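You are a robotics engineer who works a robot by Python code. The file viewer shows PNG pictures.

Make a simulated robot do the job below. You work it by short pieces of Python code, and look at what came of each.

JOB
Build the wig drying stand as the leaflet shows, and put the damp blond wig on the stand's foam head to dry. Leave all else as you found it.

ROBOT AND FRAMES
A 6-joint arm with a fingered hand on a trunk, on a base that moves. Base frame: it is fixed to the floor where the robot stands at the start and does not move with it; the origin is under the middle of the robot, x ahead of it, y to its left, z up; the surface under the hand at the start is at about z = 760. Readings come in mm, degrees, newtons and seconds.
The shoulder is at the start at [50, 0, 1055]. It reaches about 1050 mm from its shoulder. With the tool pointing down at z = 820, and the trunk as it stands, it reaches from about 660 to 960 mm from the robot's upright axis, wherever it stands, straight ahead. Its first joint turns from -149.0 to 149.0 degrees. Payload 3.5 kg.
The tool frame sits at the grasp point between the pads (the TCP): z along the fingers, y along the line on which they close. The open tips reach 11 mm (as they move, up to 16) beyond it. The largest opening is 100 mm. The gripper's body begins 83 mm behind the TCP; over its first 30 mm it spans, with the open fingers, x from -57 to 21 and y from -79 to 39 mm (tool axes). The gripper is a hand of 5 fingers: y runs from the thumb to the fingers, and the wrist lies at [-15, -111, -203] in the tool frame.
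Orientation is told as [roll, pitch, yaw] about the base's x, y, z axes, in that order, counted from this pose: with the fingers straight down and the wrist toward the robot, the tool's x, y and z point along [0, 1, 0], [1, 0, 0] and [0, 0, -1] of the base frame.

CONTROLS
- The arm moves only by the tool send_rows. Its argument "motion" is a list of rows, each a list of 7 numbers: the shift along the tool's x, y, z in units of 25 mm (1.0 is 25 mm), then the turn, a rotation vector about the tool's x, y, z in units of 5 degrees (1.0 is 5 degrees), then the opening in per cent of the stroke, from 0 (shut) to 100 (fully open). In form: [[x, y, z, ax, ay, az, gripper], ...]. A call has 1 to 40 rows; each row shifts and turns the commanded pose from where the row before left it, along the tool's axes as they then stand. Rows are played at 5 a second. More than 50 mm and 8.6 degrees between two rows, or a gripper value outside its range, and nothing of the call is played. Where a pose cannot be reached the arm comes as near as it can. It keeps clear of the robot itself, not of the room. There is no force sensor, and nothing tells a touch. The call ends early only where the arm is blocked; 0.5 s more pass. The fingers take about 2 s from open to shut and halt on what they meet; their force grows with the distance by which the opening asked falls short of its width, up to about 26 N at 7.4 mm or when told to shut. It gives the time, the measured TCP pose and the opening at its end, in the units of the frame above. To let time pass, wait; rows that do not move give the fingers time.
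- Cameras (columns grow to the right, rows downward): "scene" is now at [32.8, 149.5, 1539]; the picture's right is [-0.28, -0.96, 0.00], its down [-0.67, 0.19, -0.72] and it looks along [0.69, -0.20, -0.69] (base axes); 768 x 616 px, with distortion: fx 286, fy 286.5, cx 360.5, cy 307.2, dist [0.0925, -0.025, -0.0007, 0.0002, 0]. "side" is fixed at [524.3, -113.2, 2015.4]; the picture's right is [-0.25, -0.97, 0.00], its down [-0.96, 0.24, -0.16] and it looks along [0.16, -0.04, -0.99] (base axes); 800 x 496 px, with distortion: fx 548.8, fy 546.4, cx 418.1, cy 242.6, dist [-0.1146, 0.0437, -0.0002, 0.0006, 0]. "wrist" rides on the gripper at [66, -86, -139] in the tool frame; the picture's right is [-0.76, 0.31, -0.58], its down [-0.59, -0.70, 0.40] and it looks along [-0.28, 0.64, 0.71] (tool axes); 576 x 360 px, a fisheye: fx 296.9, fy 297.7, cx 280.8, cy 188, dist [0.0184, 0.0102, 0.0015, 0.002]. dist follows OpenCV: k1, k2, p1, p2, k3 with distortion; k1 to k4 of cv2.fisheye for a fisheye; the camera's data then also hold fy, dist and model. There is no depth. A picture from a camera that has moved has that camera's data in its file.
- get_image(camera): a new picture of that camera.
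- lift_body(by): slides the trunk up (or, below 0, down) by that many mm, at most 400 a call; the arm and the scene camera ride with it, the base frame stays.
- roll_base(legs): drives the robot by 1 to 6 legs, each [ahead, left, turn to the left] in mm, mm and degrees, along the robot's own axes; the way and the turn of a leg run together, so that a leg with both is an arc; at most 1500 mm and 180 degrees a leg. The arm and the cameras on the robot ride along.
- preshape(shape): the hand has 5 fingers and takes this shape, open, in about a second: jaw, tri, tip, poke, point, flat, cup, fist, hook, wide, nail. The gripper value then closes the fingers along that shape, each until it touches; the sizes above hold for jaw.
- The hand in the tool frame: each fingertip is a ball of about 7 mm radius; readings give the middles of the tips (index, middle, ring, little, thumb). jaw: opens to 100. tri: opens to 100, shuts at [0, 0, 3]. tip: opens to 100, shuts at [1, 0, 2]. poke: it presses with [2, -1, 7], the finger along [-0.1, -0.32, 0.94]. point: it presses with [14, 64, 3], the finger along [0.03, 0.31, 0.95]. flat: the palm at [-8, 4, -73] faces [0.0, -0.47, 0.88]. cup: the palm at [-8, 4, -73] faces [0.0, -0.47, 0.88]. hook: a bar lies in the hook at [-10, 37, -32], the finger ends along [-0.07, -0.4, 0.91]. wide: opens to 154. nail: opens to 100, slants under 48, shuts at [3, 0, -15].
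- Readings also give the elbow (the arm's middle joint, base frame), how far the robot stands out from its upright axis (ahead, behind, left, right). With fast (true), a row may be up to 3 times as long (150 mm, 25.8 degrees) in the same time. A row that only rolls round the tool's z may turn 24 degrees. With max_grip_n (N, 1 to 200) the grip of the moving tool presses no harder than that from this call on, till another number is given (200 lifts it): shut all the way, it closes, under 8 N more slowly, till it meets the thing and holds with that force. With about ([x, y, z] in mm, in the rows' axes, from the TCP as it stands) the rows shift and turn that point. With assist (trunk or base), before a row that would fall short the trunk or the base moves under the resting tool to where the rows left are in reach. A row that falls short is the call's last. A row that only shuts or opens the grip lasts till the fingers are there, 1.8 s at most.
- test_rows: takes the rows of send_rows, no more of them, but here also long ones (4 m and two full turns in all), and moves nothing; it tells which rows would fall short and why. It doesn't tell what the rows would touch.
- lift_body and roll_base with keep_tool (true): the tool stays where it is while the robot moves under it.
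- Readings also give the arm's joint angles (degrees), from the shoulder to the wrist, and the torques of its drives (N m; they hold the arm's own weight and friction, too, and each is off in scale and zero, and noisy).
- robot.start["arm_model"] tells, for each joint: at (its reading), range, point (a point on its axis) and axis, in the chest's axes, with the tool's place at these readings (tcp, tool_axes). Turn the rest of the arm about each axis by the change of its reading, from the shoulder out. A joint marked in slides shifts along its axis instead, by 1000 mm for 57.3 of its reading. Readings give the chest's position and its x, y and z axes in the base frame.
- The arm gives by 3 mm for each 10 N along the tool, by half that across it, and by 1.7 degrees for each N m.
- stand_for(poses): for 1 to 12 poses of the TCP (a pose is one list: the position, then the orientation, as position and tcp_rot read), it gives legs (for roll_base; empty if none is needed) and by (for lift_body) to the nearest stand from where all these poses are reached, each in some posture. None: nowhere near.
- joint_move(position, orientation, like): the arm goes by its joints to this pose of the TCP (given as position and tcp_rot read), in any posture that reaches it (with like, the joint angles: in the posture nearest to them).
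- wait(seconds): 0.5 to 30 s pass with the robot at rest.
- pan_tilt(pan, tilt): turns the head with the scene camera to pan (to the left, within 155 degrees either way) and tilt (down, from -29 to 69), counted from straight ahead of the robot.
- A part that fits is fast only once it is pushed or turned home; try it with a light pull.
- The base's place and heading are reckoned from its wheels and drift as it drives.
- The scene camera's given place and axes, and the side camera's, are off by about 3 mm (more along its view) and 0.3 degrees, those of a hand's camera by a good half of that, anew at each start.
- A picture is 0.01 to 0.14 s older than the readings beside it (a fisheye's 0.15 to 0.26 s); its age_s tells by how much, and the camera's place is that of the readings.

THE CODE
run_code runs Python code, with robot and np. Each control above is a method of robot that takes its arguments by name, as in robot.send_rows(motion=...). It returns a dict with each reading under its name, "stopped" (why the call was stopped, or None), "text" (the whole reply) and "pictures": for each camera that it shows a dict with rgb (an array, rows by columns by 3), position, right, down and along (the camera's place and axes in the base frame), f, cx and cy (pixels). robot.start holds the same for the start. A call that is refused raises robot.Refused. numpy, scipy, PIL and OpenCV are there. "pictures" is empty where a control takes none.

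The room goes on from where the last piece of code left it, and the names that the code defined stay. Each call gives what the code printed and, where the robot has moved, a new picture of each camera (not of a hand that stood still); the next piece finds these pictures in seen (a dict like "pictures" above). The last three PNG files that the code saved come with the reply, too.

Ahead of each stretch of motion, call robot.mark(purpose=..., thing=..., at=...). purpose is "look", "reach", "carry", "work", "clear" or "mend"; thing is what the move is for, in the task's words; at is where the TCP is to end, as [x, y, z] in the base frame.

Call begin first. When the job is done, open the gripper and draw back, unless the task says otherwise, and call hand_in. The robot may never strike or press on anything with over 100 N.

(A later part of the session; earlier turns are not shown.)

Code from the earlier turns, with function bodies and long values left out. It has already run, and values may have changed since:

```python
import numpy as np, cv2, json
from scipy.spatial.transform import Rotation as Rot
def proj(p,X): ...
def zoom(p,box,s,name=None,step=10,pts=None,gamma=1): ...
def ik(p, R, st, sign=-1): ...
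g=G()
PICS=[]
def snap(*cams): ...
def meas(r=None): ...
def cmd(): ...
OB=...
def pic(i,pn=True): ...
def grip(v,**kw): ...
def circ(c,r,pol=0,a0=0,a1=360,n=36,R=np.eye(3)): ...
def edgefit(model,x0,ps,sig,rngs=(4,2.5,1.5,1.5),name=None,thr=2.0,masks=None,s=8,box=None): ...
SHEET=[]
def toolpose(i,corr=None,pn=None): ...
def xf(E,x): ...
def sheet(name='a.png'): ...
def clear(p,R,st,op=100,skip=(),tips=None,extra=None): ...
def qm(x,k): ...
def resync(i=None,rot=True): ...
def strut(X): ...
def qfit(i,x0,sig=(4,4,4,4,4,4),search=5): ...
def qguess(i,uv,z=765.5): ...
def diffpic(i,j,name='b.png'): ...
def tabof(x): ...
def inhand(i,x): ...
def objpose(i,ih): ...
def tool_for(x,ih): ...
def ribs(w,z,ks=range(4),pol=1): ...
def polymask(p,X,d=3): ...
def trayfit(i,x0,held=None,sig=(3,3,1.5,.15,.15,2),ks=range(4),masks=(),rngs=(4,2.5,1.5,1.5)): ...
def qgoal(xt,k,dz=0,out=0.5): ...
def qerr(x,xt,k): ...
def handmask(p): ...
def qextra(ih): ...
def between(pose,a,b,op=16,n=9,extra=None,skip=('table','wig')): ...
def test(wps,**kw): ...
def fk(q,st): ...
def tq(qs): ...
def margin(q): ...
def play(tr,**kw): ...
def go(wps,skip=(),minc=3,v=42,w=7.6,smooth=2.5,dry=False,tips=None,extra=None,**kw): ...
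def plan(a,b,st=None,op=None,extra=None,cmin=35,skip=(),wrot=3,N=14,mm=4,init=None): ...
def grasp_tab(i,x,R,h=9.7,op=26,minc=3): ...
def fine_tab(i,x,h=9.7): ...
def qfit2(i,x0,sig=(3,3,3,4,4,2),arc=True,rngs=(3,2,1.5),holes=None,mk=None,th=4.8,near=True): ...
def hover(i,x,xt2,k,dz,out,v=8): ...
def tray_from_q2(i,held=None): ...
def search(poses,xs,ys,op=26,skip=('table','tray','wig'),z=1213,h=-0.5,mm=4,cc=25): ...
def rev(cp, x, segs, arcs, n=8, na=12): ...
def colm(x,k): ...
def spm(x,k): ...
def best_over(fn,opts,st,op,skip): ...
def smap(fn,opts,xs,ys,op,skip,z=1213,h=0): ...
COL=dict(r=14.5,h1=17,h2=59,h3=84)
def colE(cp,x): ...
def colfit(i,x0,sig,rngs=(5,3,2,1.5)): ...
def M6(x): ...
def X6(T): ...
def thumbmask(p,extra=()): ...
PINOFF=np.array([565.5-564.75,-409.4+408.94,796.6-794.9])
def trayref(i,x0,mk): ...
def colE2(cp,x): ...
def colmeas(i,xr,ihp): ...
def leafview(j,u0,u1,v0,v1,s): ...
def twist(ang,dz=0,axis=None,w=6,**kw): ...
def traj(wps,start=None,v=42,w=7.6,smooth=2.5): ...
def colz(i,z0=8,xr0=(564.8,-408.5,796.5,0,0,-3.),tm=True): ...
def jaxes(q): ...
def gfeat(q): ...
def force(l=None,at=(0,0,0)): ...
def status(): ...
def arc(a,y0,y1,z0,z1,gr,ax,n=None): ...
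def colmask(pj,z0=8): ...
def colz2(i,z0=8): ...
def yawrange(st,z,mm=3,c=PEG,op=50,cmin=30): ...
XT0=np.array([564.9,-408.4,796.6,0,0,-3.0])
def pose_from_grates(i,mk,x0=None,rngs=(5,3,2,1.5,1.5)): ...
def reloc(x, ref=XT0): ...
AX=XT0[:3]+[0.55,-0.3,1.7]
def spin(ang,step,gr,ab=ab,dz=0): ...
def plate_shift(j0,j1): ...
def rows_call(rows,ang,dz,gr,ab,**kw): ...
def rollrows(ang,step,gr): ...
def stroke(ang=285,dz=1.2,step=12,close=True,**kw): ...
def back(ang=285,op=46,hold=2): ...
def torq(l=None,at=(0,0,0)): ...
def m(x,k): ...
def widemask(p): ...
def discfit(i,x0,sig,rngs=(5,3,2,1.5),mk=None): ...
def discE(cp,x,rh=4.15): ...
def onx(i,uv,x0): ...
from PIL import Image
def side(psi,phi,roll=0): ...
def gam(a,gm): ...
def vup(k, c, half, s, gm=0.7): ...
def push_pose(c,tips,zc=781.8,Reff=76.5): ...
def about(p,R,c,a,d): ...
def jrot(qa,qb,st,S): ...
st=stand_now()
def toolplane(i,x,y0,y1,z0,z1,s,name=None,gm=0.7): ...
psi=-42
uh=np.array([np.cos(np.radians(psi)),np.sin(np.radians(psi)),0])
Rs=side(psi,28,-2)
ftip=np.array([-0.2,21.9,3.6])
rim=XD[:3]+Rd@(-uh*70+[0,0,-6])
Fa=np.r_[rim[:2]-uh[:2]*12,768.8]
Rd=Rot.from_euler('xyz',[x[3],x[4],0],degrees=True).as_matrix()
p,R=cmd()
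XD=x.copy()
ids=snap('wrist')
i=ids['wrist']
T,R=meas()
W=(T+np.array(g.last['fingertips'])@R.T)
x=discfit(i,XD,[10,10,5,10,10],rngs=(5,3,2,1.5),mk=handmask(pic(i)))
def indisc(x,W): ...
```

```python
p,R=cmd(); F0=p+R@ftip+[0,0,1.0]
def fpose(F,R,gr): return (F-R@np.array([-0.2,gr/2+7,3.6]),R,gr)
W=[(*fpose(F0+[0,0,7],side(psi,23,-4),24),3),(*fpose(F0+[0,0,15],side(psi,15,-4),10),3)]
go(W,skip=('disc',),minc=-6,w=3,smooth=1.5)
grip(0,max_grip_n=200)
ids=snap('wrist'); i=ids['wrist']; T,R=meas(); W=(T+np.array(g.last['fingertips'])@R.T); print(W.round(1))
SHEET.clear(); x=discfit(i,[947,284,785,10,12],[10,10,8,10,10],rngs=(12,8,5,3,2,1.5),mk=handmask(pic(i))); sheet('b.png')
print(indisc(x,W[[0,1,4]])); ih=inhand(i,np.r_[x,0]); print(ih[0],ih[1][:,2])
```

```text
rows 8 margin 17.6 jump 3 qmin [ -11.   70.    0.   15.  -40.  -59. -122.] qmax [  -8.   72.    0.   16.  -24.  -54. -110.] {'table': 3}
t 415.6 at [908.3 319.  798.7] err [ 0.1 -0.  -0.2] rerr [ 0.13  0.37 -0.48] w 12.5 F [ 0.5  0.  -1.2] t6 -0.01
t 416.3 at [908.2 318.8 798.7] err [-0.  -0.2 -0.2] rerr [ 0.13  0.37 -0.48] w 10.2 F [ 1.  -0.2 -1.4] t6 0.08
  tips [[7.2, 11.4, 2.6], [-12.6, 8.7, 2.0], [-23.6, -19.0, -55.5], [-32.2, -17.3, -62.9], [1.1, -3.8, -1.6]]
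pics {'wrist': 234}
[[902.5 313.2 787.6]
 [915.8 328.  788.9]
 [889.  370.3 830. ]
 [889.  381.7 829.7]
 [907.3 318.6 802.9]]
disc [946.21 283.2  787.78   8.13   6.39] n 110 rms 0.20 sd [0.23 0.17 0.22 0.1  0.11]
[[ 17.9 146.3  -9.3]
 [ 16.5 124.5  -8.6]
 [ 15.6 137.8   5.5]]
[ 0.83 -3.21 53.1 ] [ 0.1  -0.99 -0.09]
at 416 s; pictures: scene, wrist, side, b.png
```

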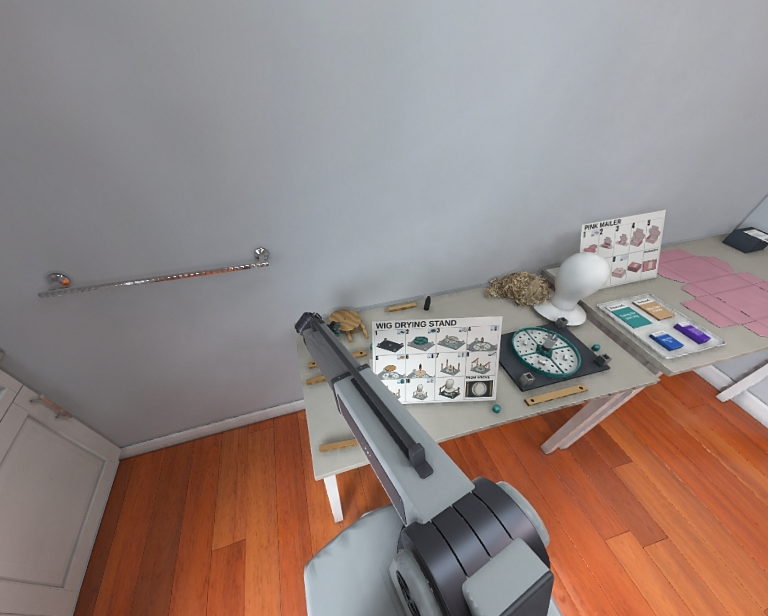

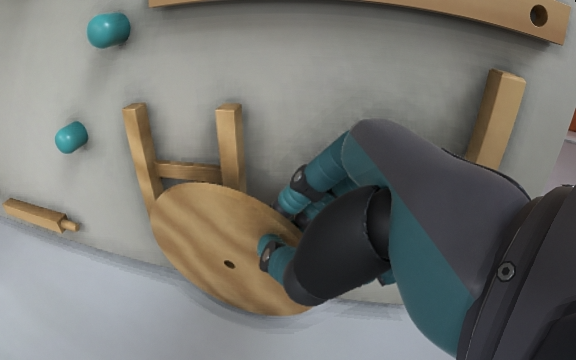

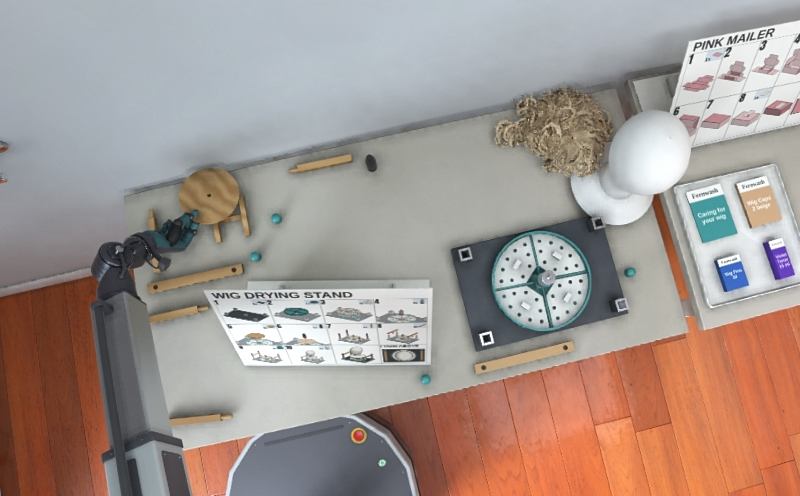

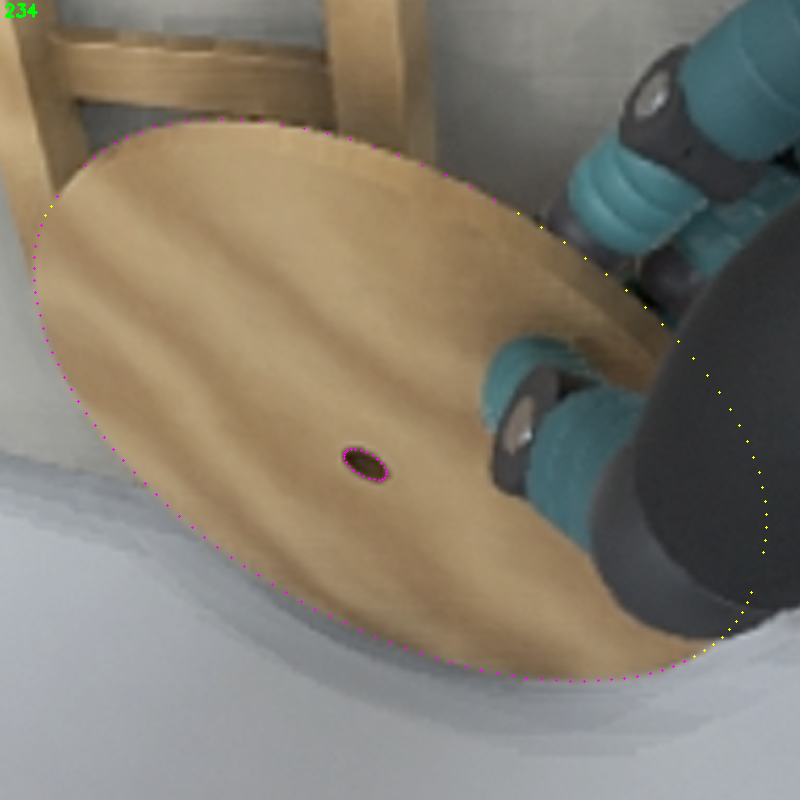

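```python
del OB['disc']
def discx(ih):
    t=np.radians(np.arange(0,360,20)); L=np.r_[np.c_[66*np.cos(t),66*np.sin(t),-3+0*t],np.c_[40*np.cos(t),40*np.sin(t),-3+0*t][::2],[[0,0,-3]]]
    return np.c_[ih[0]+L@ih[1].T,np.full(len(L),5.)]
EX=discx(ih); resync(); p,R=cmd()
robot.mark(purpose='carry',thing='wooden disc, onto the column',at=[541,-362,900])
go([(p+[-8,2,12],R,0,8),(p+[-35,0,70],side(-45,6,-5),0,22)],extra=EX,minc=-4)
ids=snap('wrist'); i=ids['wrist']; T,R=meas(); W=(T+np.array(g.last['fingertips'])@R.T); print(g.last['fingertips'])
SHEET.clear(); x=discfit(i,objpose(i,ih)[:5],[10,10,8,10,10],rngs=(12,8,5,3,2,1.5),mk=handmask(pic(i))); sheet('b.png')
print(indisc(x,W[[0,1,4]])); ih=inhand(i,np.r_[x,0]); print(ih[0],ih[1][:,2])
```

```text
rows 9 margin 22.7 jump 3 qmin [ -14.   70.    0.   12.  -50.  -58. -110.] qmax [ -11.   72.    0.   15.  -39.  -55. -101.] {'table': 9, 'wall': 0}
t 418.3 at [873.2 317.7 870. ] err [-0.  -1.2  1.3] rerr [-0.12 -0.1   0.18] w 8.9 F [ 1.1 -0.1 -1.5] t6 0.05
pics {'wrist': 235}
[[6.1, 11.1, 3.4], [-8.8, 10.6, 2.7], [-23.6, -19.0, -55.5], [-32.2, -17.3, -62.9], [1.7, -3.9, 0.4]]
disc [912.59 280.66 865.12   4.19   0.26] n 114 rms 0.25 sd [0.2  0.17 0.14 0.09 0.1 ]
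[[ 17.9 145.   -8.3]
 [ 17.6 128.7  -9.8]
 [ 16.3 137.9   6.1]]
[-1.45 -0.78 54.23] [ 0.14 -0.99 -0.05]
at 418 s; pictures: scene, wrist, side, b.png
```

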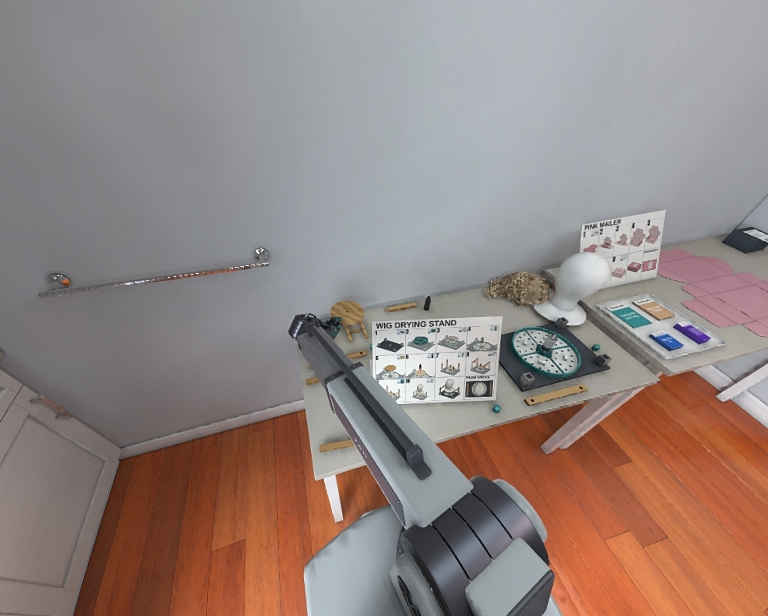

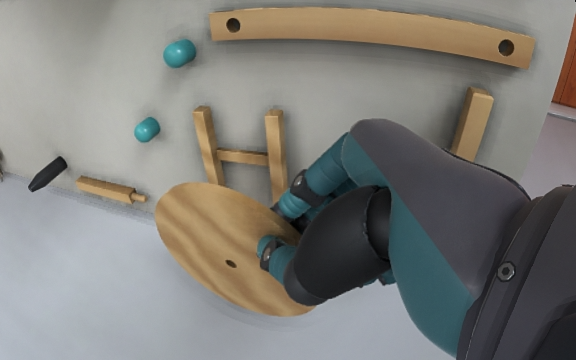

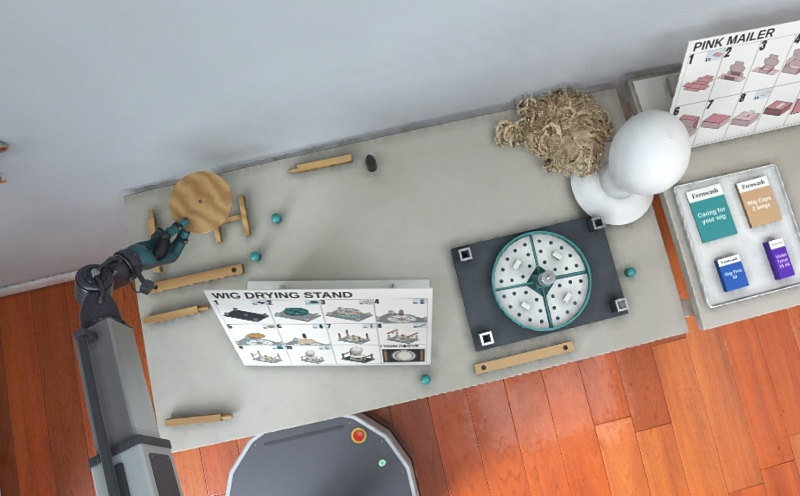

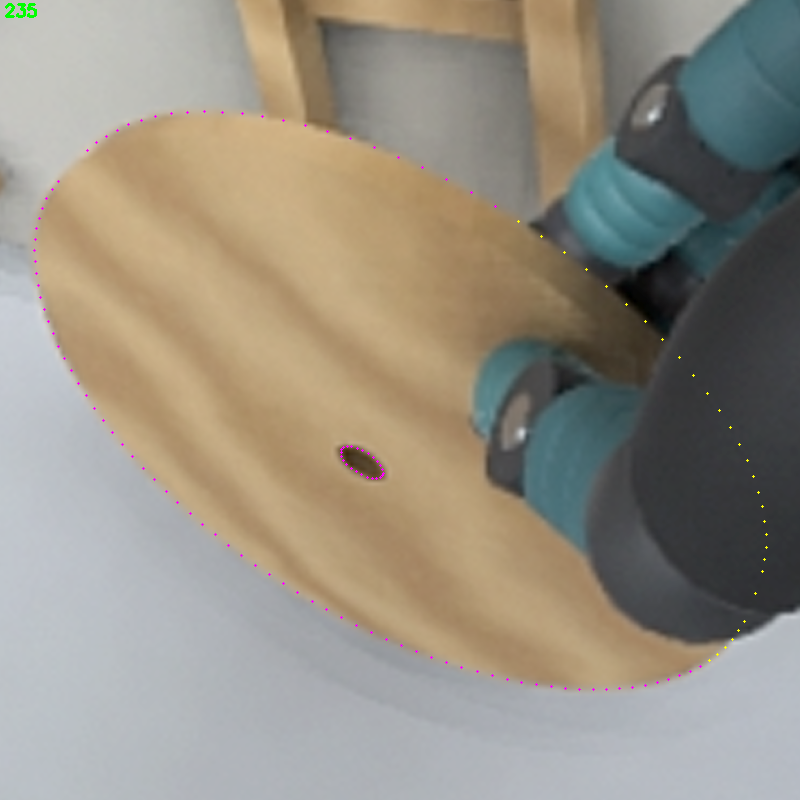

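```python
def ihz(ih):
    # fix the disc's free yaw: disc x = tool z projected
    n=ih[1][:,2]; ex=np.array([0,0,1.])-n*n[2]; ex/=np.linalg.norm(ex); return ih[0],np.c_[ex,np.cross(n,ex),n]
ih=ihz(ih); EX=discx(ih); resync(); p,R=cmd()
for ps in (-60,-63,-66):
  for z in (945,866):
    Pt,Rt=tool_for(np.array([565.3,-408.5,z,0,0,ps]),ih); q=ik(Pt,Rt,st)[0]; print(ps,z,Pt.round(0),q.round(0),round(margin(q)),{k:round(v) for k,v in clear(Pt,Rt,st,5,extra=EX).items() if v<60})
Pt,Rt=tool_for(np.array([565.3,-408.5,945,0,0,-62]),ih)
Wp=plan((p,R),(Pt,Rt),op=5,extra=EX,cmin=45,wrot=6)
tr=go([(a,b,0) for a,b in Wp],extra=EX,dry=True,v=38)
for t in tr[::3]: print(t[0].round(0),(t[1]@ih[1][:,2]).round(2),ik(t[0],t[1],st)[0].round(0),{k:round(v) for k,v in clear(t[0],t[1],st,5,extra=EX).items() if v<60})
```

```text
-60 945 [ 537. -362.  947.] [  54.   76.    0.    8.  -19.  -27. -166.] 6 {'column': 51}
-60 866 [ 537. -362.  868.] [  54.   69.    0.    9.  -25.  -21. -160.] 12 {'leaflet': 46, 'tray': 32, 'sockets': 35, 'column': -8}
-63 945 [ 539. -361.  947.] [  53.   76.    0.    8.  -25.  -29. -158.] 14 {'column': 51}
-63 866 [ 539. -361.  868.] [  53.   69.    0.   10.  -32.  -23. -150.] 22 {'leaflet': 34, 'tray': 32, 'sockets': 36, 'column': -8}
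-66 945 [ 542. -360.  947.] [  52.   76.    0.    8.  -30.  -31. -151.] 21 {'leaflet': 54, 'struts': 56, 'column': 51}
-66 866 [ 542. -360.  868.] [  52.   70.    0.   10.  -37.  -25. -143.] 29 {'leaflet': 22, 'struts': 56, 'tray': 32, 'sockets': 36, 'column': -8}
plan cost 4.1 viol 0.1 [101.  55.  96.   9.  54. -80. -16. -19.  15.  13.  16.   3.  -1.   2.  -1.]
rows 27 margin 5.1 jump 7 qmin [ -13.   72.    0.    8.  -49.  -69. -167.] qmax [  53.   93.    0.   12.  -17.  -28. -103.] {'wall': 35, 'leaflet': 37, 'struts': 69, 'column': 51}
[871. 310. 871.] [ 0.03 -0.08  1.  ] [ -13.   72.    0.   12.  -49.  -58. -104.] {'wall': 35}
[858. 220. 893.] [ 0.23 -0.2   0.95] [  -4.   77.    0.   12.  -34.  -65. -122.] {'wall': 53, 'leaflet': 44}
[845. 123. 948.] [ 0.28 -0.24  0.93] [   5.   83.    0.   11.  -28.  -69. -134.] {}
[ 813.   30. 1002.] [ 0.27 -0.24  0.93] [  13.   87.    0.   10.  -26.  -69. -143.] {}
[ 769.  -63. 1047.] [ 0.24 -0.23  0.94] [  22.   91.    0.    9.  -23.  -68. -152.] {}
[ 715. -157. 1078.] [ 0.2  -0.2   0.96] [  31.   93.    0.    8.  -20.  -64. -159.] {}
[ 651. -248. 1079.] [ 0.14 -0.16  0.98] [  41.   92.    0.    8.  -18.  -57. -166.] {'leaflet': 45}
[ 587. -320. 1028.] [ 0.07 -0.08  0.99] [  49.   85.    0.    8.  -18.  -43. -167.] {'leaflet': 47}
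[ 542. -359.  953.] [ 0.   -0.01  1.  ] [  53.   77.    0.    8.  -23.  -29. -161.] {'column': 57}
at 418 s; pictures: none, as the robot has not moved
```

```python
g.hold=2
go([(a,b,0) for a,b in Wp],extra=EX,v=36)
g.hold=1
ids=snap('wrist','side'); i=ids['wrist']; T,R=meas(); W=(T+np.array(g.last['fingertips'])@R.T); print(g.last['fingertips'])
SHEET.clear(); x=discfit(i,objpose(i,ih)[:5],[10,10,8,10,10],rngs=(12,8,5,3,2,1.5),mk=handmask(pic(i))); sheet('b.png')
print(indisc(x,W[[0,1,4]])); ih=ihz(inhand(i,np.r_[x,0])); print(ih[0],ih[1][:,2])
```

```text
rows 30 margin 5.1 jump 7 qmin [ -13.   72.    0.    8.  -49.  -69. -167.] qmax [  53.   93.    0.   12.  -17.  -28. -103.] {'wall': 34, 'leaflet': 36, 'struts': 69, 'column': 51}
t 425.3 at [ 536.8 -359.3  941.8] err [-1.7  2.1 -5.2] rerr [ 0.5  -0.19 -0.08] w 9.0 F [ 2.3 -4.7 -3.4] t6 0.01
pics {'wrist': 236, 'side': 237}
[[8.7, 11.5, 3.1], [-11.5, 10.1, 3.1], [-23.6, -19.0, -55.5], [-32.2, -17.3, -62.9], [2.3, -2.3, -1.5]]
disc [ 560.74 -408.57  944.18   -2.77    0.34] n 109 rms 0.30 sd [0.17 0.29 0.18 0.1  0.09]
[[ 16.7 126.4 -10.9]
 [ 15.8 104.7 -11.6]
 [ 13.9 118.    2.5]]
[ 2.62 -5.   54.57] [ 0.1  -0.99 -0.09]
at 425 s; pictures: scene, wrist, side, b.png
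```

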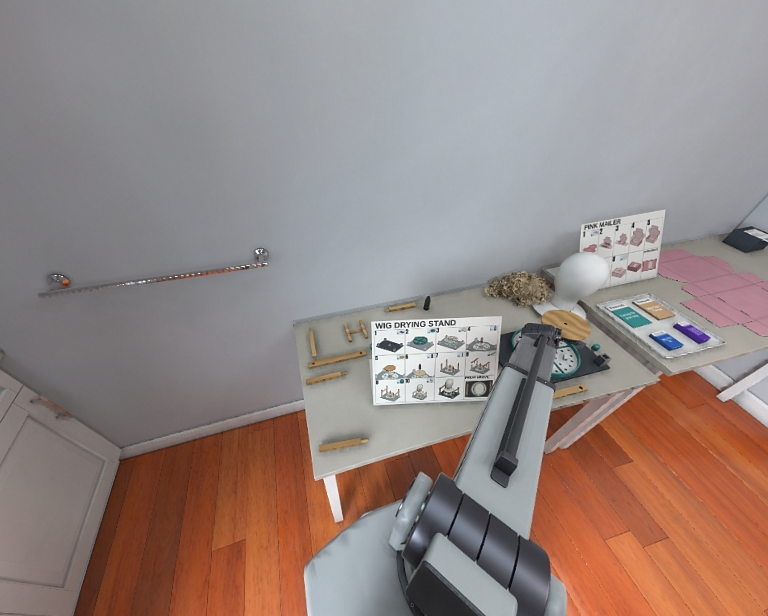

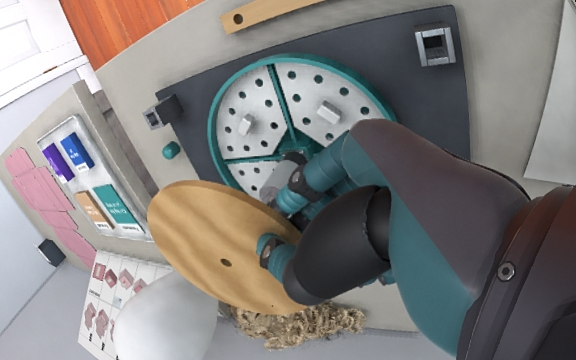

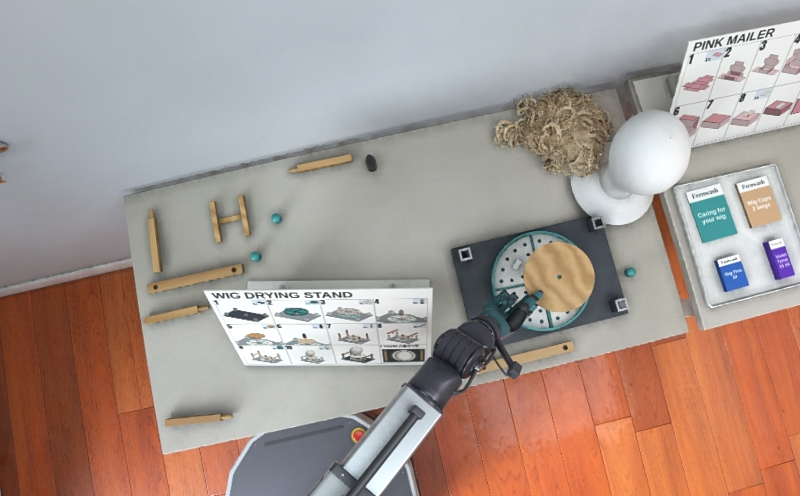

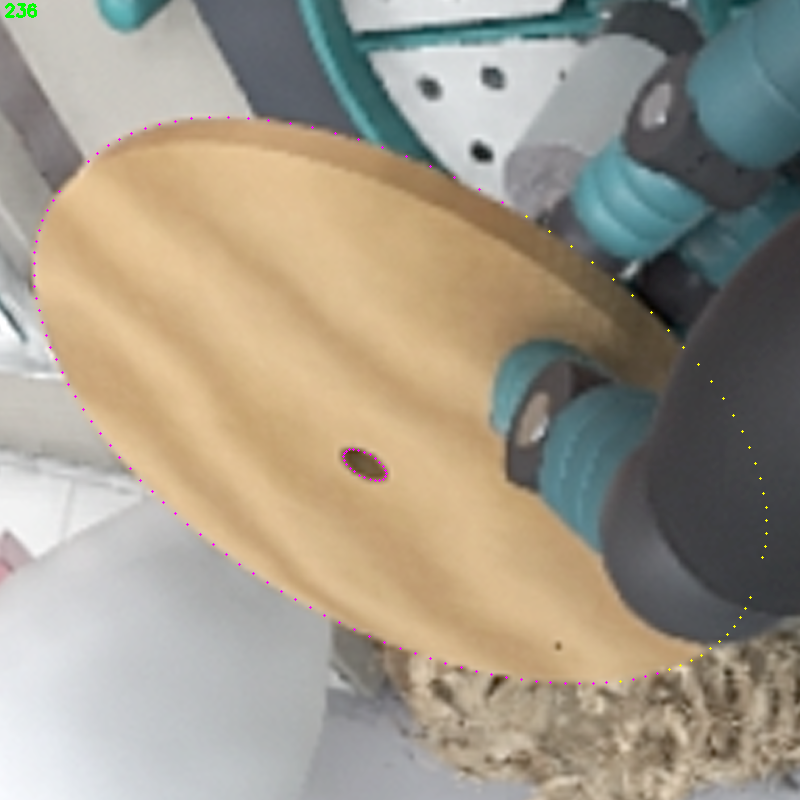

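```python
def discin(i,ih0,rngs=(8,5,3,2,1.5),v=True):
    pp=pic(i); x=edgefit(lambda x,k:discE(pp['position'],x,4.15),objpose(i,ih0)[:5]*[1,1,1,0,0]+np.r_[0,0,0,tilt_of(i,ih0)],[pp],[10,10,8,10,10],rngs=rngs,box=800,masks=[handmask(pp)])
    h=ihz(inhand(i,np.r_[x,0]))
    if v: print(i,'disc',x.round(2),'rms %.2f'%g.fit['rms'],'in hand',h[0].round(2),h[1][:,2].round(3))
    return x,h
def tilt_of(i,ih0):
    n=toolpose(i)[1]@ih0[1][:,2]; return np.degrees([-np.arcsin(n[1]),np.arctan2(n[0],n[2])])
discin(236,ih)
for k in range(3):
    r=robot.wait(seconds=0.5); g.last=r; print(r['time_s'],r['fingertips'],r['gripper_width']); status()
    i=snap('wrist')['wrist']; SHEET.clear(); x,h=discin(i,ih)
sheet('b.png')
```

```text
236 disc [ 560.74 -408.57  944.19   -2.77    0.34] rms 0.30 in hand [ 2.62 -5.   54.56] [ 0.1  -0.99 -0.09]
425.8 [[8.7, 11.5, 3.1], [-13.5, 8.9, 1.5], [-23.6, -19.0, -55.5], [-32.2, -17.3, -62.9], [2.3, -2.3, -1.5]] 9.1
t 425.8 at [ 539.7 -358.2  943.5] err [ 1.2  3.2 -3.5] rerr [ 0.13 -0.24 -0.05] w 9.1 F [ 1.  -1.3 -1.4] t6 0.06
pics {'wrist': 238}
238 disc [ 563.15 -407.6   944.94   -1.34   -2.17] rms 0.28 in hand [ 2.97 -3.66 54.48] [ 0.15 -0.98 -0.09]
426.3 [[8.7, 11.5, 3.1], [-13.5, 8.9, 1.5], [-23.6, -19.0, -55.5], [-32.2, -17.3, -62.9], [2.3, -2.3, -1.5]] 9.1
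t 426.3 at [ 539.6 -358.2  943.5] err [ 1.1  3.2 -3.5] rerr [ 0.13 -0.24 -0.05] w 9.1 F [ 1.2 -1.6 -1.7] t6 0.03
pics {'wrist': 239}
239 disc [ 563.   -407.61  944.91   -1.27   -2.21] rms 0.34 in hand [ 3.01 -3.62 54.47] [ 0.15 -0.98 -0.09]
426.8 [[8.7, 11.5, 3.1], [-9.6, 9.4, 3.1], [-23.6, -19.0, -55.5], [-32.2, -17.3, -62.9], [2.3, -2.3, -1.5]] 6.6
t 426.8 at [ 539.6 -358.2  943.4] err [ 1.1  3.2 -3.6] rerr [ 0.13 -0.14  0.05] w 6.6 F [ 0.8 -1.1 -1.4] t6 0.01
pics {'wrist': 240}
240 disc [ 561.46 -408.03  944.75   -1.53   -0.91] rms 0.34 in hand [ 4.64 -3.36 54.11] [ 0.13 -0.99 -0.08]
at 427 s; pictures: scene, wrist, side, b.png
```

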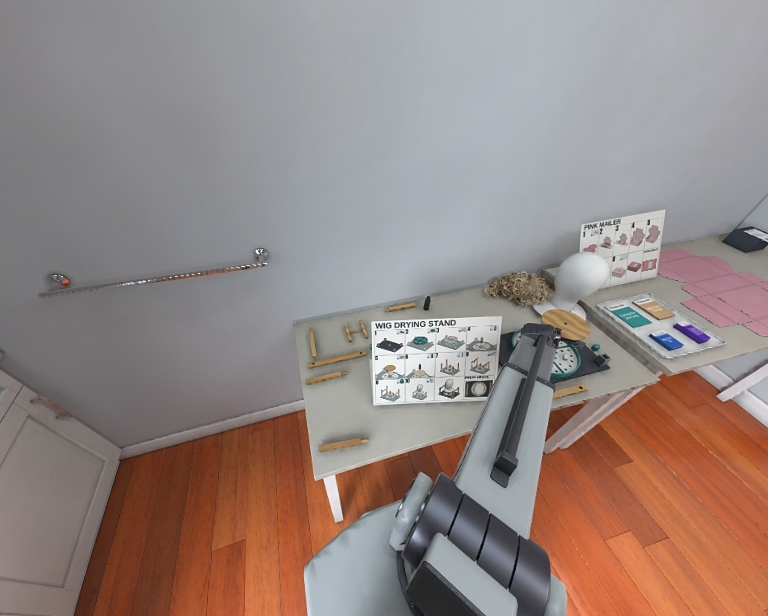

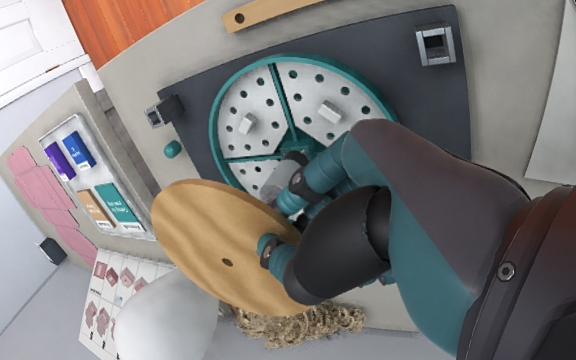

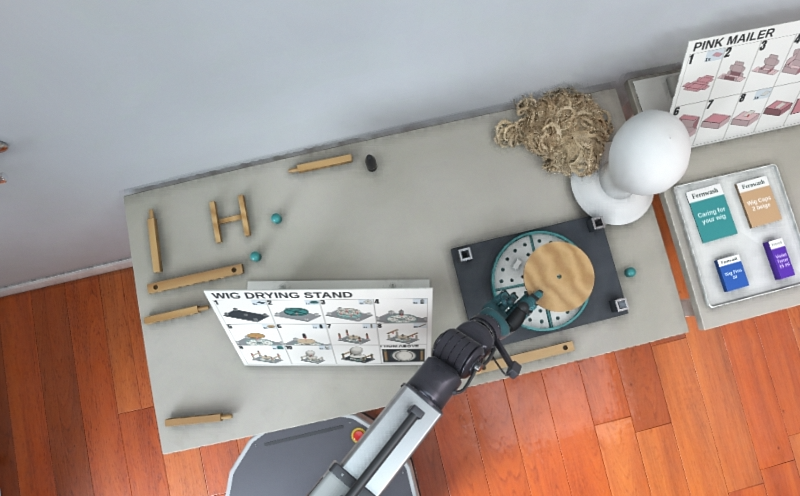

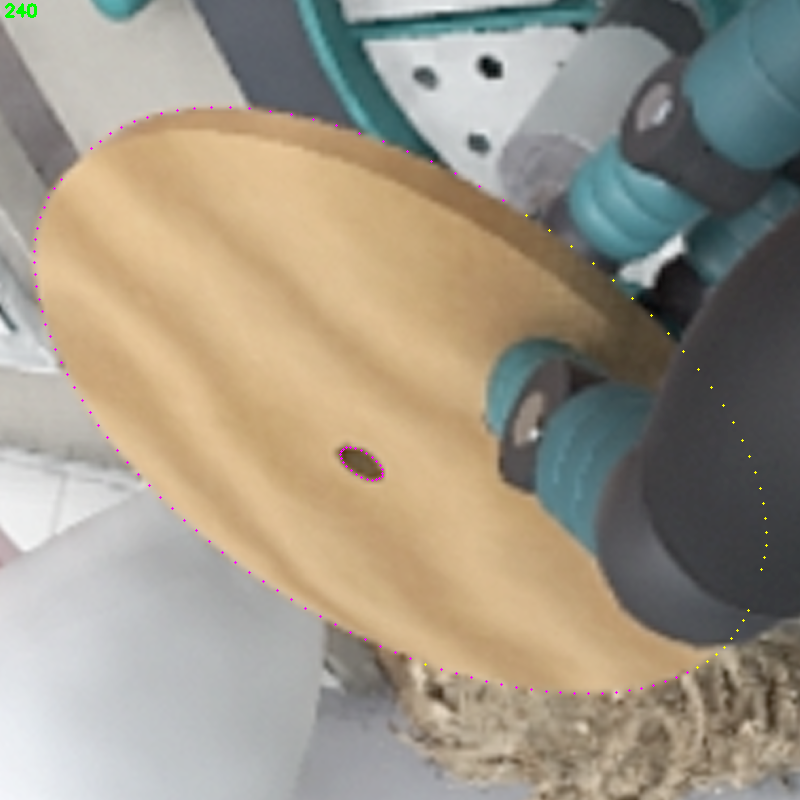

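```python
def discmask(p,x,d=4):
    E=xf(np.vstack([circ((0,0,0),70),circ((0,0,-6),70)]),np.r_[x,0][:6]); return polymask(p,E[:,:3],d)
def colpts(c): return np.vstack([circ((c[0],c[1],800),18)[:,:3],circ((c[0],c[1],862),16)[:,:3],circ((c[0],c[1],886),5)[:,:3]])
print(COL,PINOFF,AX)
RES={}
for i in (236,238,239,240):
    SHEET.clear(); x,h=discin(i,ih,v=False); pp=pic(i); mk=handmask(pp)|discmask(pp,x)|polymask(pp,colpts(AX),3)
    SHEET.clear(); xr=pose_from_grates(i,mk,rngs=(9,6,4,2,1.5,1.5)); RES[i]=(x,xr); print(i,xr.round(2),g.fit['n'],'%.2f'%g.fit['rms'],g.fit['sd'].round(2))
sheet('b.png'); zoom(pic(240),(245,135,330,220),10,'a.png',10)
```

```text
{'r': 14.9, 'h1': 16.8, 'h2': 59.6, 'h3': 84} [ 0.75 -0.46  1.7 ] [ 565.45 -408.7   798.3 ]
236 [ 567.82 -409.29  797.07    0.12   -0.24   -2.95] 278 0.34 [0.11 0.18 0.33 0.12 0.14 0.05]
238 [ 567.56 -409.58  797.42    0.15   -0.33   -3.04] 280 0.32 [0.11 0.18 0.33 0.12 0.14 0.05]
239 [ 567.48 -409.59  797.31    0.16   -0.39   -3.03] 278 0.33 [0.11 0.18 0.34 0.12 0.15 0.05]
240 [ 567.5  -409.5   797.36    0.17   -0.32   -3.02] 276 0.32 [0.11 0.18 0.35 0.13 0.15 0.05]
at 427 s; pictures: b.png, a.png
```

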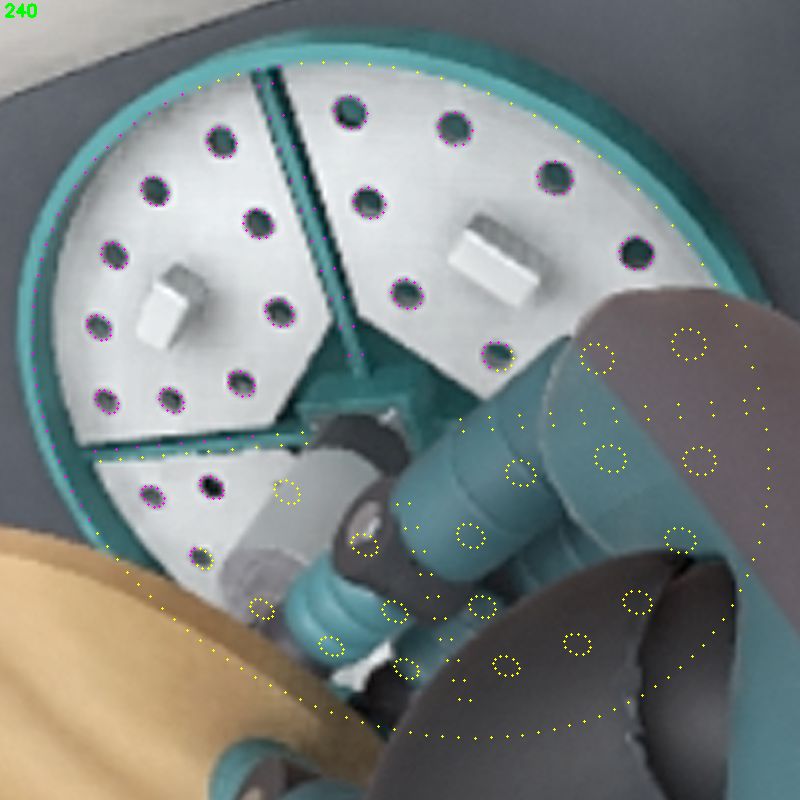

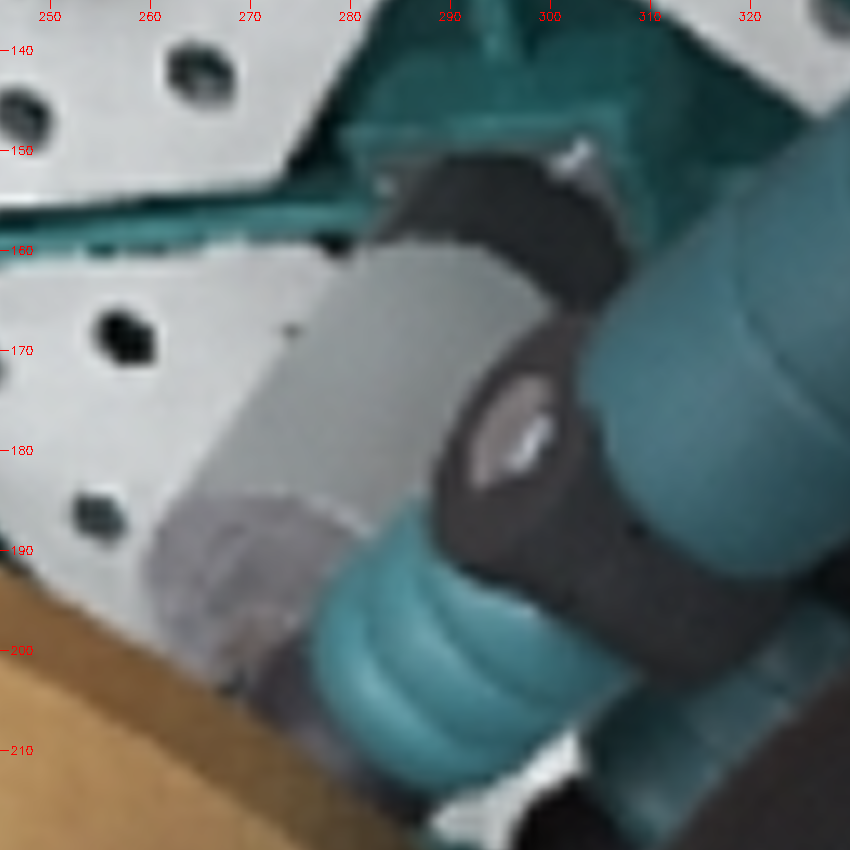

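```python
ims=[]
for k in (199,201,202,205,206,240):
    im=vup(k,np.array([565.4,-408.7,850.]),(35,55),7,gm=0.8); ims.append(im); print(k,pic(k)['position'].round(0),PICS[k]['tips'][4])
Image.fromarray(np.vstack([np.hstack(ims[:3]),np.hstack(ims[3:])])).save('a.png')
```

```text
199 [ 461. -388.  980.] [-11.3  -9.5  -1.6]
201 [ 458. -385.  980.] [ -0.2 -32.7   3. ]
202 [ 523. -508.  981.] [  0.1 -31.3   2.6]
205 [ 474. -471.  981.] [  0.6 -34.7   2.8]
206 [ 880.  357. 1205.] [ -0.2 -84.8 -14. ]
240 [ 429. -263. 1046.] [ 2.3 -2.3 -1.5]
at 427 s; pictures: a.png
```

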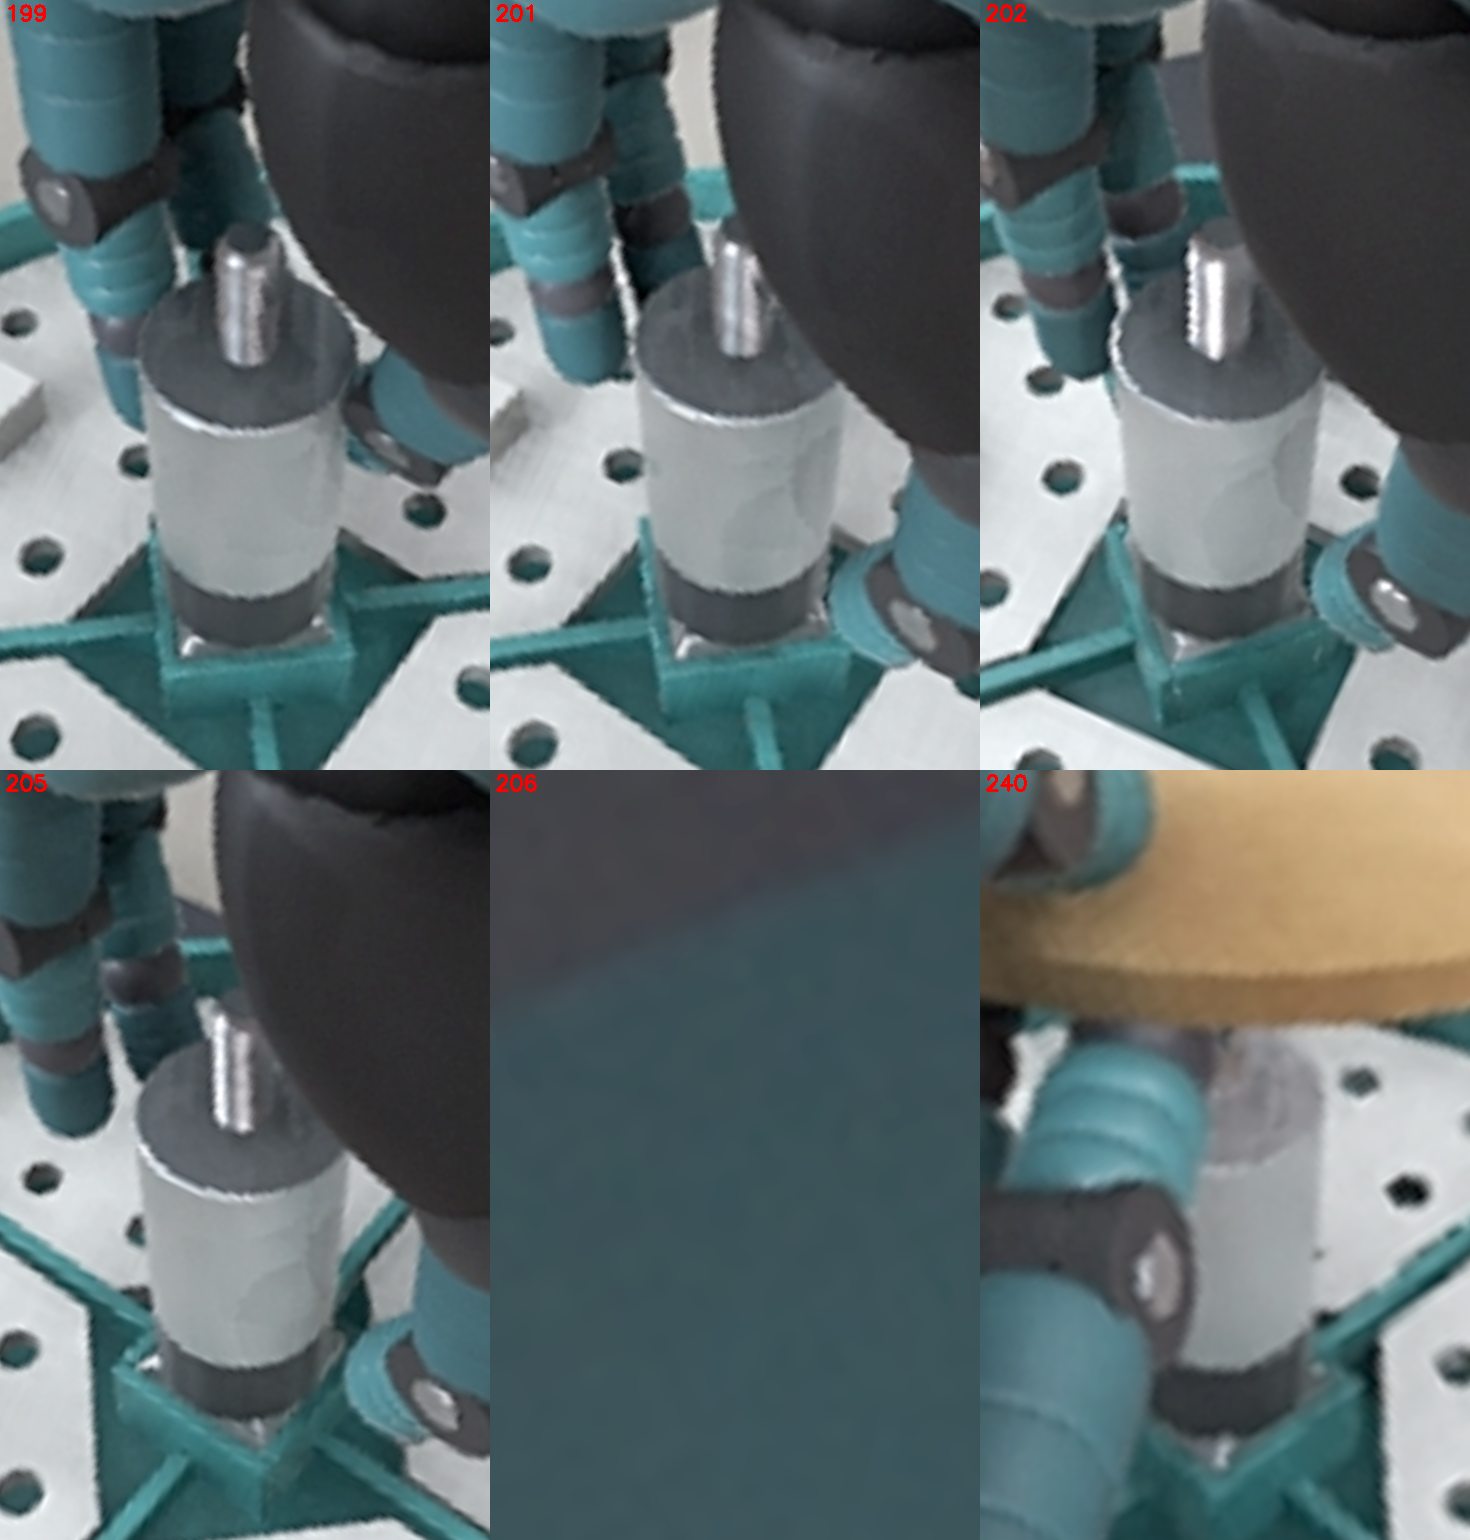

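```python
def repic(i,xr,ref=XT0):
    # picture with its camera moved so that the tray lies at the reference pose
    p=dict(pic(i)); A=M6(ref)@np.linalg.inv(M6(xr)); p['position']=(A@np.r_[p['position'],1])[:3]
    for k in ('right','down','along'): p[k]=A[:3,:3]@p[k]
    return p,A
PS=[];MS=[]
for k in (201,202,205,240):
    pj=pic(k); xr=RES[k][1] if k in RES else pose_from_grates(k,colmask(pj)); q,A=repic(k,xr); PS.append(q); print(k,xr.round(2),'%.2f'%g.fit['rms'])
    MS.append(handmask(pj)|(discmask(pj,RES[k][0],2) if k in RES else 0))
MS[3]=np.zeros_like(MS[3]); cv2.fillPoly(MS[3],[np.array([(245,186),(270,203),(275,196),(286,184),(289,174),(302,164),(330,140),(400,140),(400,300),(245,300)],np.int32)],1)
def colmodel(x,k): return rev(PS[k]['position'],x[:5],[(22,14.9,56,14.9)],[(16.8,14.9,'near',1,60),(59.6,14.8,'near',0,80),(59.6,14.8,'far',0,80)],n=14,na=24)
SHEET.clear(); xc=edgefit(colmodel,[565.4,-408.7,800,0,0],PS,[2,2,3,2,2],rngs=(3,2,1.5),masks=MS,thr=1.5,box=600); print(xc,g.fit); sheet('b.png')
Mc=M6(np.r_[xc,0]); print('top',(Mc@[0,0,59.6,1])[:3],'pin',(Mc@[0,0,84,1])[:3])
```

```text
201 [ 564.65 -409.59  797.84    0.33   -0.16   -2.87] 0.33
202 [ 564.58 -406.78  795.33    0.14    0.4    -2.73] 0.25
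205 [ 563.98 -409.14  797.77    0.08   -0.22   -2.92] 0.31
240 [ 567.5  -409.5   797.36    0.17   -0.32   -3.02] 0.31
[ 564.85 -408.09  800.02    0.16    0.83] {'sd': array([0.07, 0.08, 0.07, 0.1 , 0.09]), 'n': 224, 'rms': 0.3651120814993364}
top [ 565.72 -408.25  859.61] pin [ 566.07 -408.32  884.01]
at 427 s; pictures: b.png
```

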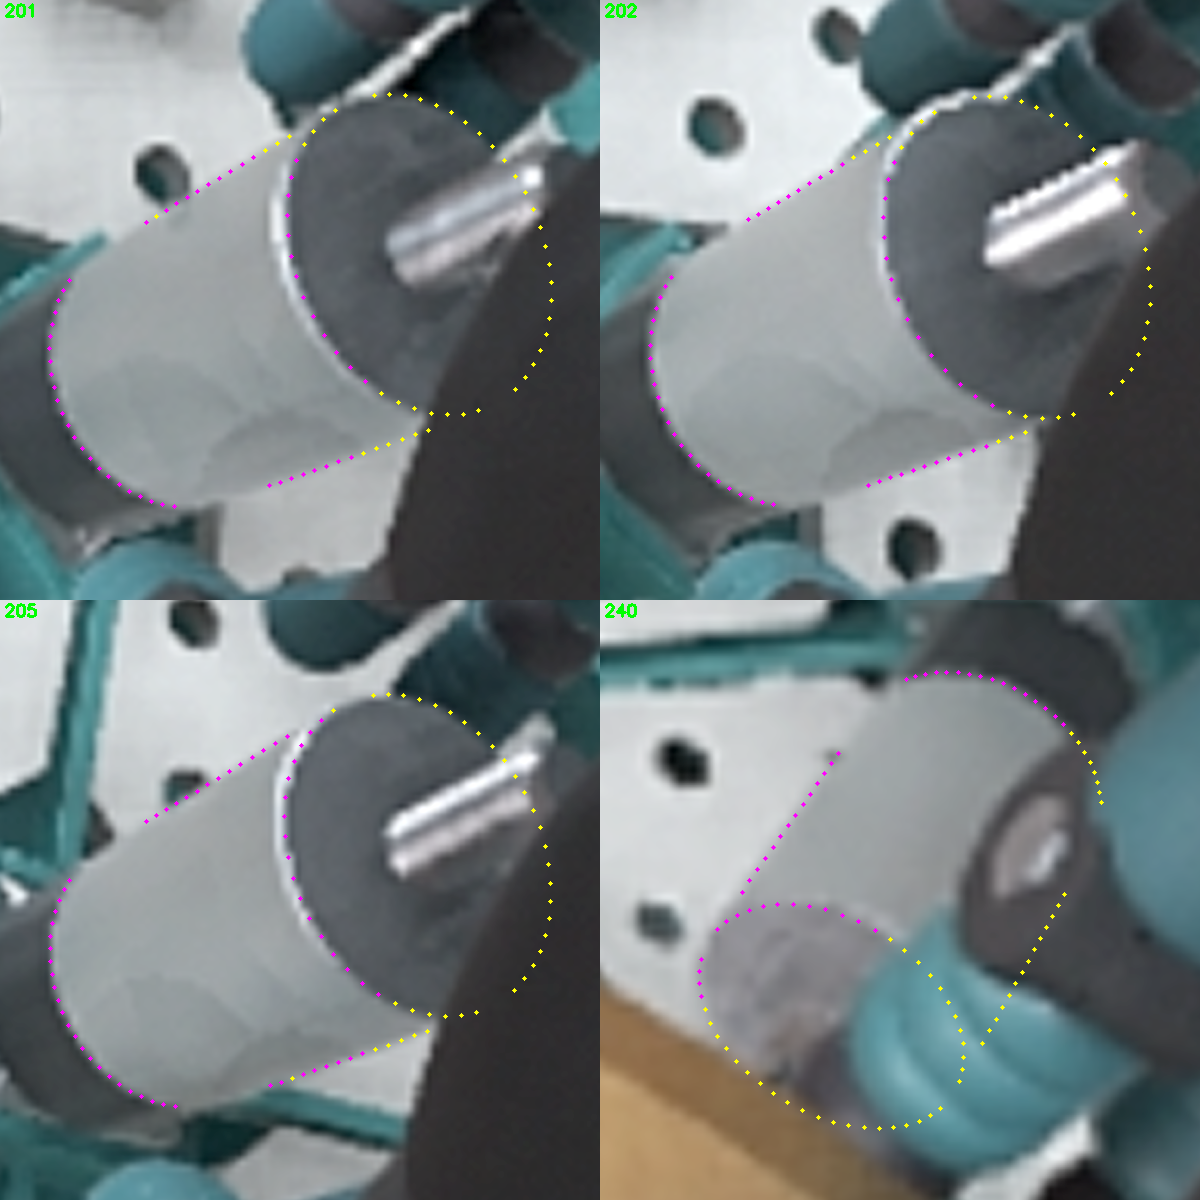

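```python
PIN=np.array([565.3,-408.3,884.]); g.xr=RES[240][1]
def lookdisc(i=None,ih0=None):
    i=snap('wrist')['wrist'] if i is None else i; SHEET.clear(); x,h=discin(i,ih0 or g.ih,v=False); r1=g.fit['rms']; pp=pic(i)
    mk=handmask(pp)|discmask(pp,x)|polymask(pp,colpts(g.xr[:2]),3)
    xr=pose_from_grates(i,mk,x0=g.xr,rngs=(6,4,2,1.5,1.5)); q,A=repic(i,xr); c=(A@np.r_[x[:3],1])[:3]; n=A[:3,:3]@Rot.from_euler('xyz',[x[3],x[4],0],degrees=True).as_matrix()[:,2]
    g.ih=h; g.xr=xr; g.A=A; g.i=i
    print(i,'tray',xr.round(1),'n',g.fit['n'],'rms %.2f %.2f'%(r1,g.fit['rms']),'| in hand',h[0].round(1),h[1][:,2].round(3),'| hole bottom - pin',(c-6*n-PIN).round(2),'tilt',np.degrees(n[:2]).round(1),g.last['fingertips'][::4],g.last['fingertips'][1]); return c,n
def movedisc(c,n,c1,n1=(0,0,1)):
    # new commanded tool pose that takes the disc from (c,n) to (c1,n1), both in the reference frame
    p,R=cmd(); T,Rm=toolpose(g.i); B=g.A[:3,:3].T; Q=Rot.align_vectors([B@np.array(n1,float)],[B@n])[0].as_matrix(); cw=np.linalg.inv(g.A)@np.r_[c,1]; v=cw[:3]-T
    return p+B@(np.array(c1)-c)+v-Q@v,Q@R
g.ih=ih; c,n=lookdisc(240)
p1,R1=movedisc(c,n,PIN+[0,0,13]); print(p1)
g.hold=2
go([(p1,R1,0,14)],skip=('column',),extra=EX,max_grip_n=14)
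c,n=lookdisc(); sheet('b.png')
```

```text
240 tray [ 567.5 -409.5  797.5    0.2   -0.4   -3. ] n 278 rms 0.34 0.32 | in hand [ 4.6 -3.4 54.1] [ 0.13 -0.99 -0.08] | hole bottom - pin [-5.28  1.71 53.87] tilt [-0.5  1.7] [[8.7, 11.5, 3.1], [2.3, -2.3, -1.5]] [-9.6, 9.4, 3.1]
[ 544.15 -363.08  901.86]
rows 8 margin 12.1 jump 1 qmin [  53.   73.    0.    8.  -24.  -28. -160.] qmax [  53.   76.    0.    9.  -24.  -27. -159.] {'leaflet': 51, 'struts': 66, 'tray': 67, 'sockets': 69}
t 428.4 at [ 543.1 -361.6  897.5] err [-1.1  1.5 -4.4] rerr [-0.01 -0.16 -0.09] w 8.8 F [ 1.9 -3.4 -2.9] t6 -0.03
pics {'wrist': 241}
241 tray [ 567.2 -410.8  796.6    0.3   -0.3   -3. ] n 227 rms 0.81 0.29 | in hand [ 0.6 -0.1 58.4] [ 0.04 -0.99 -0.14] | hole bottom - pin [ 2.51 -2.81  3.17] tilt [2.8 6. ] [[8.8, 12.5, 2.9], [0.2, -4.1, -0.3]] [-8.7, 11.6, 2.9]
at 428 s; pictures: scene, wrist, side, b.png
```

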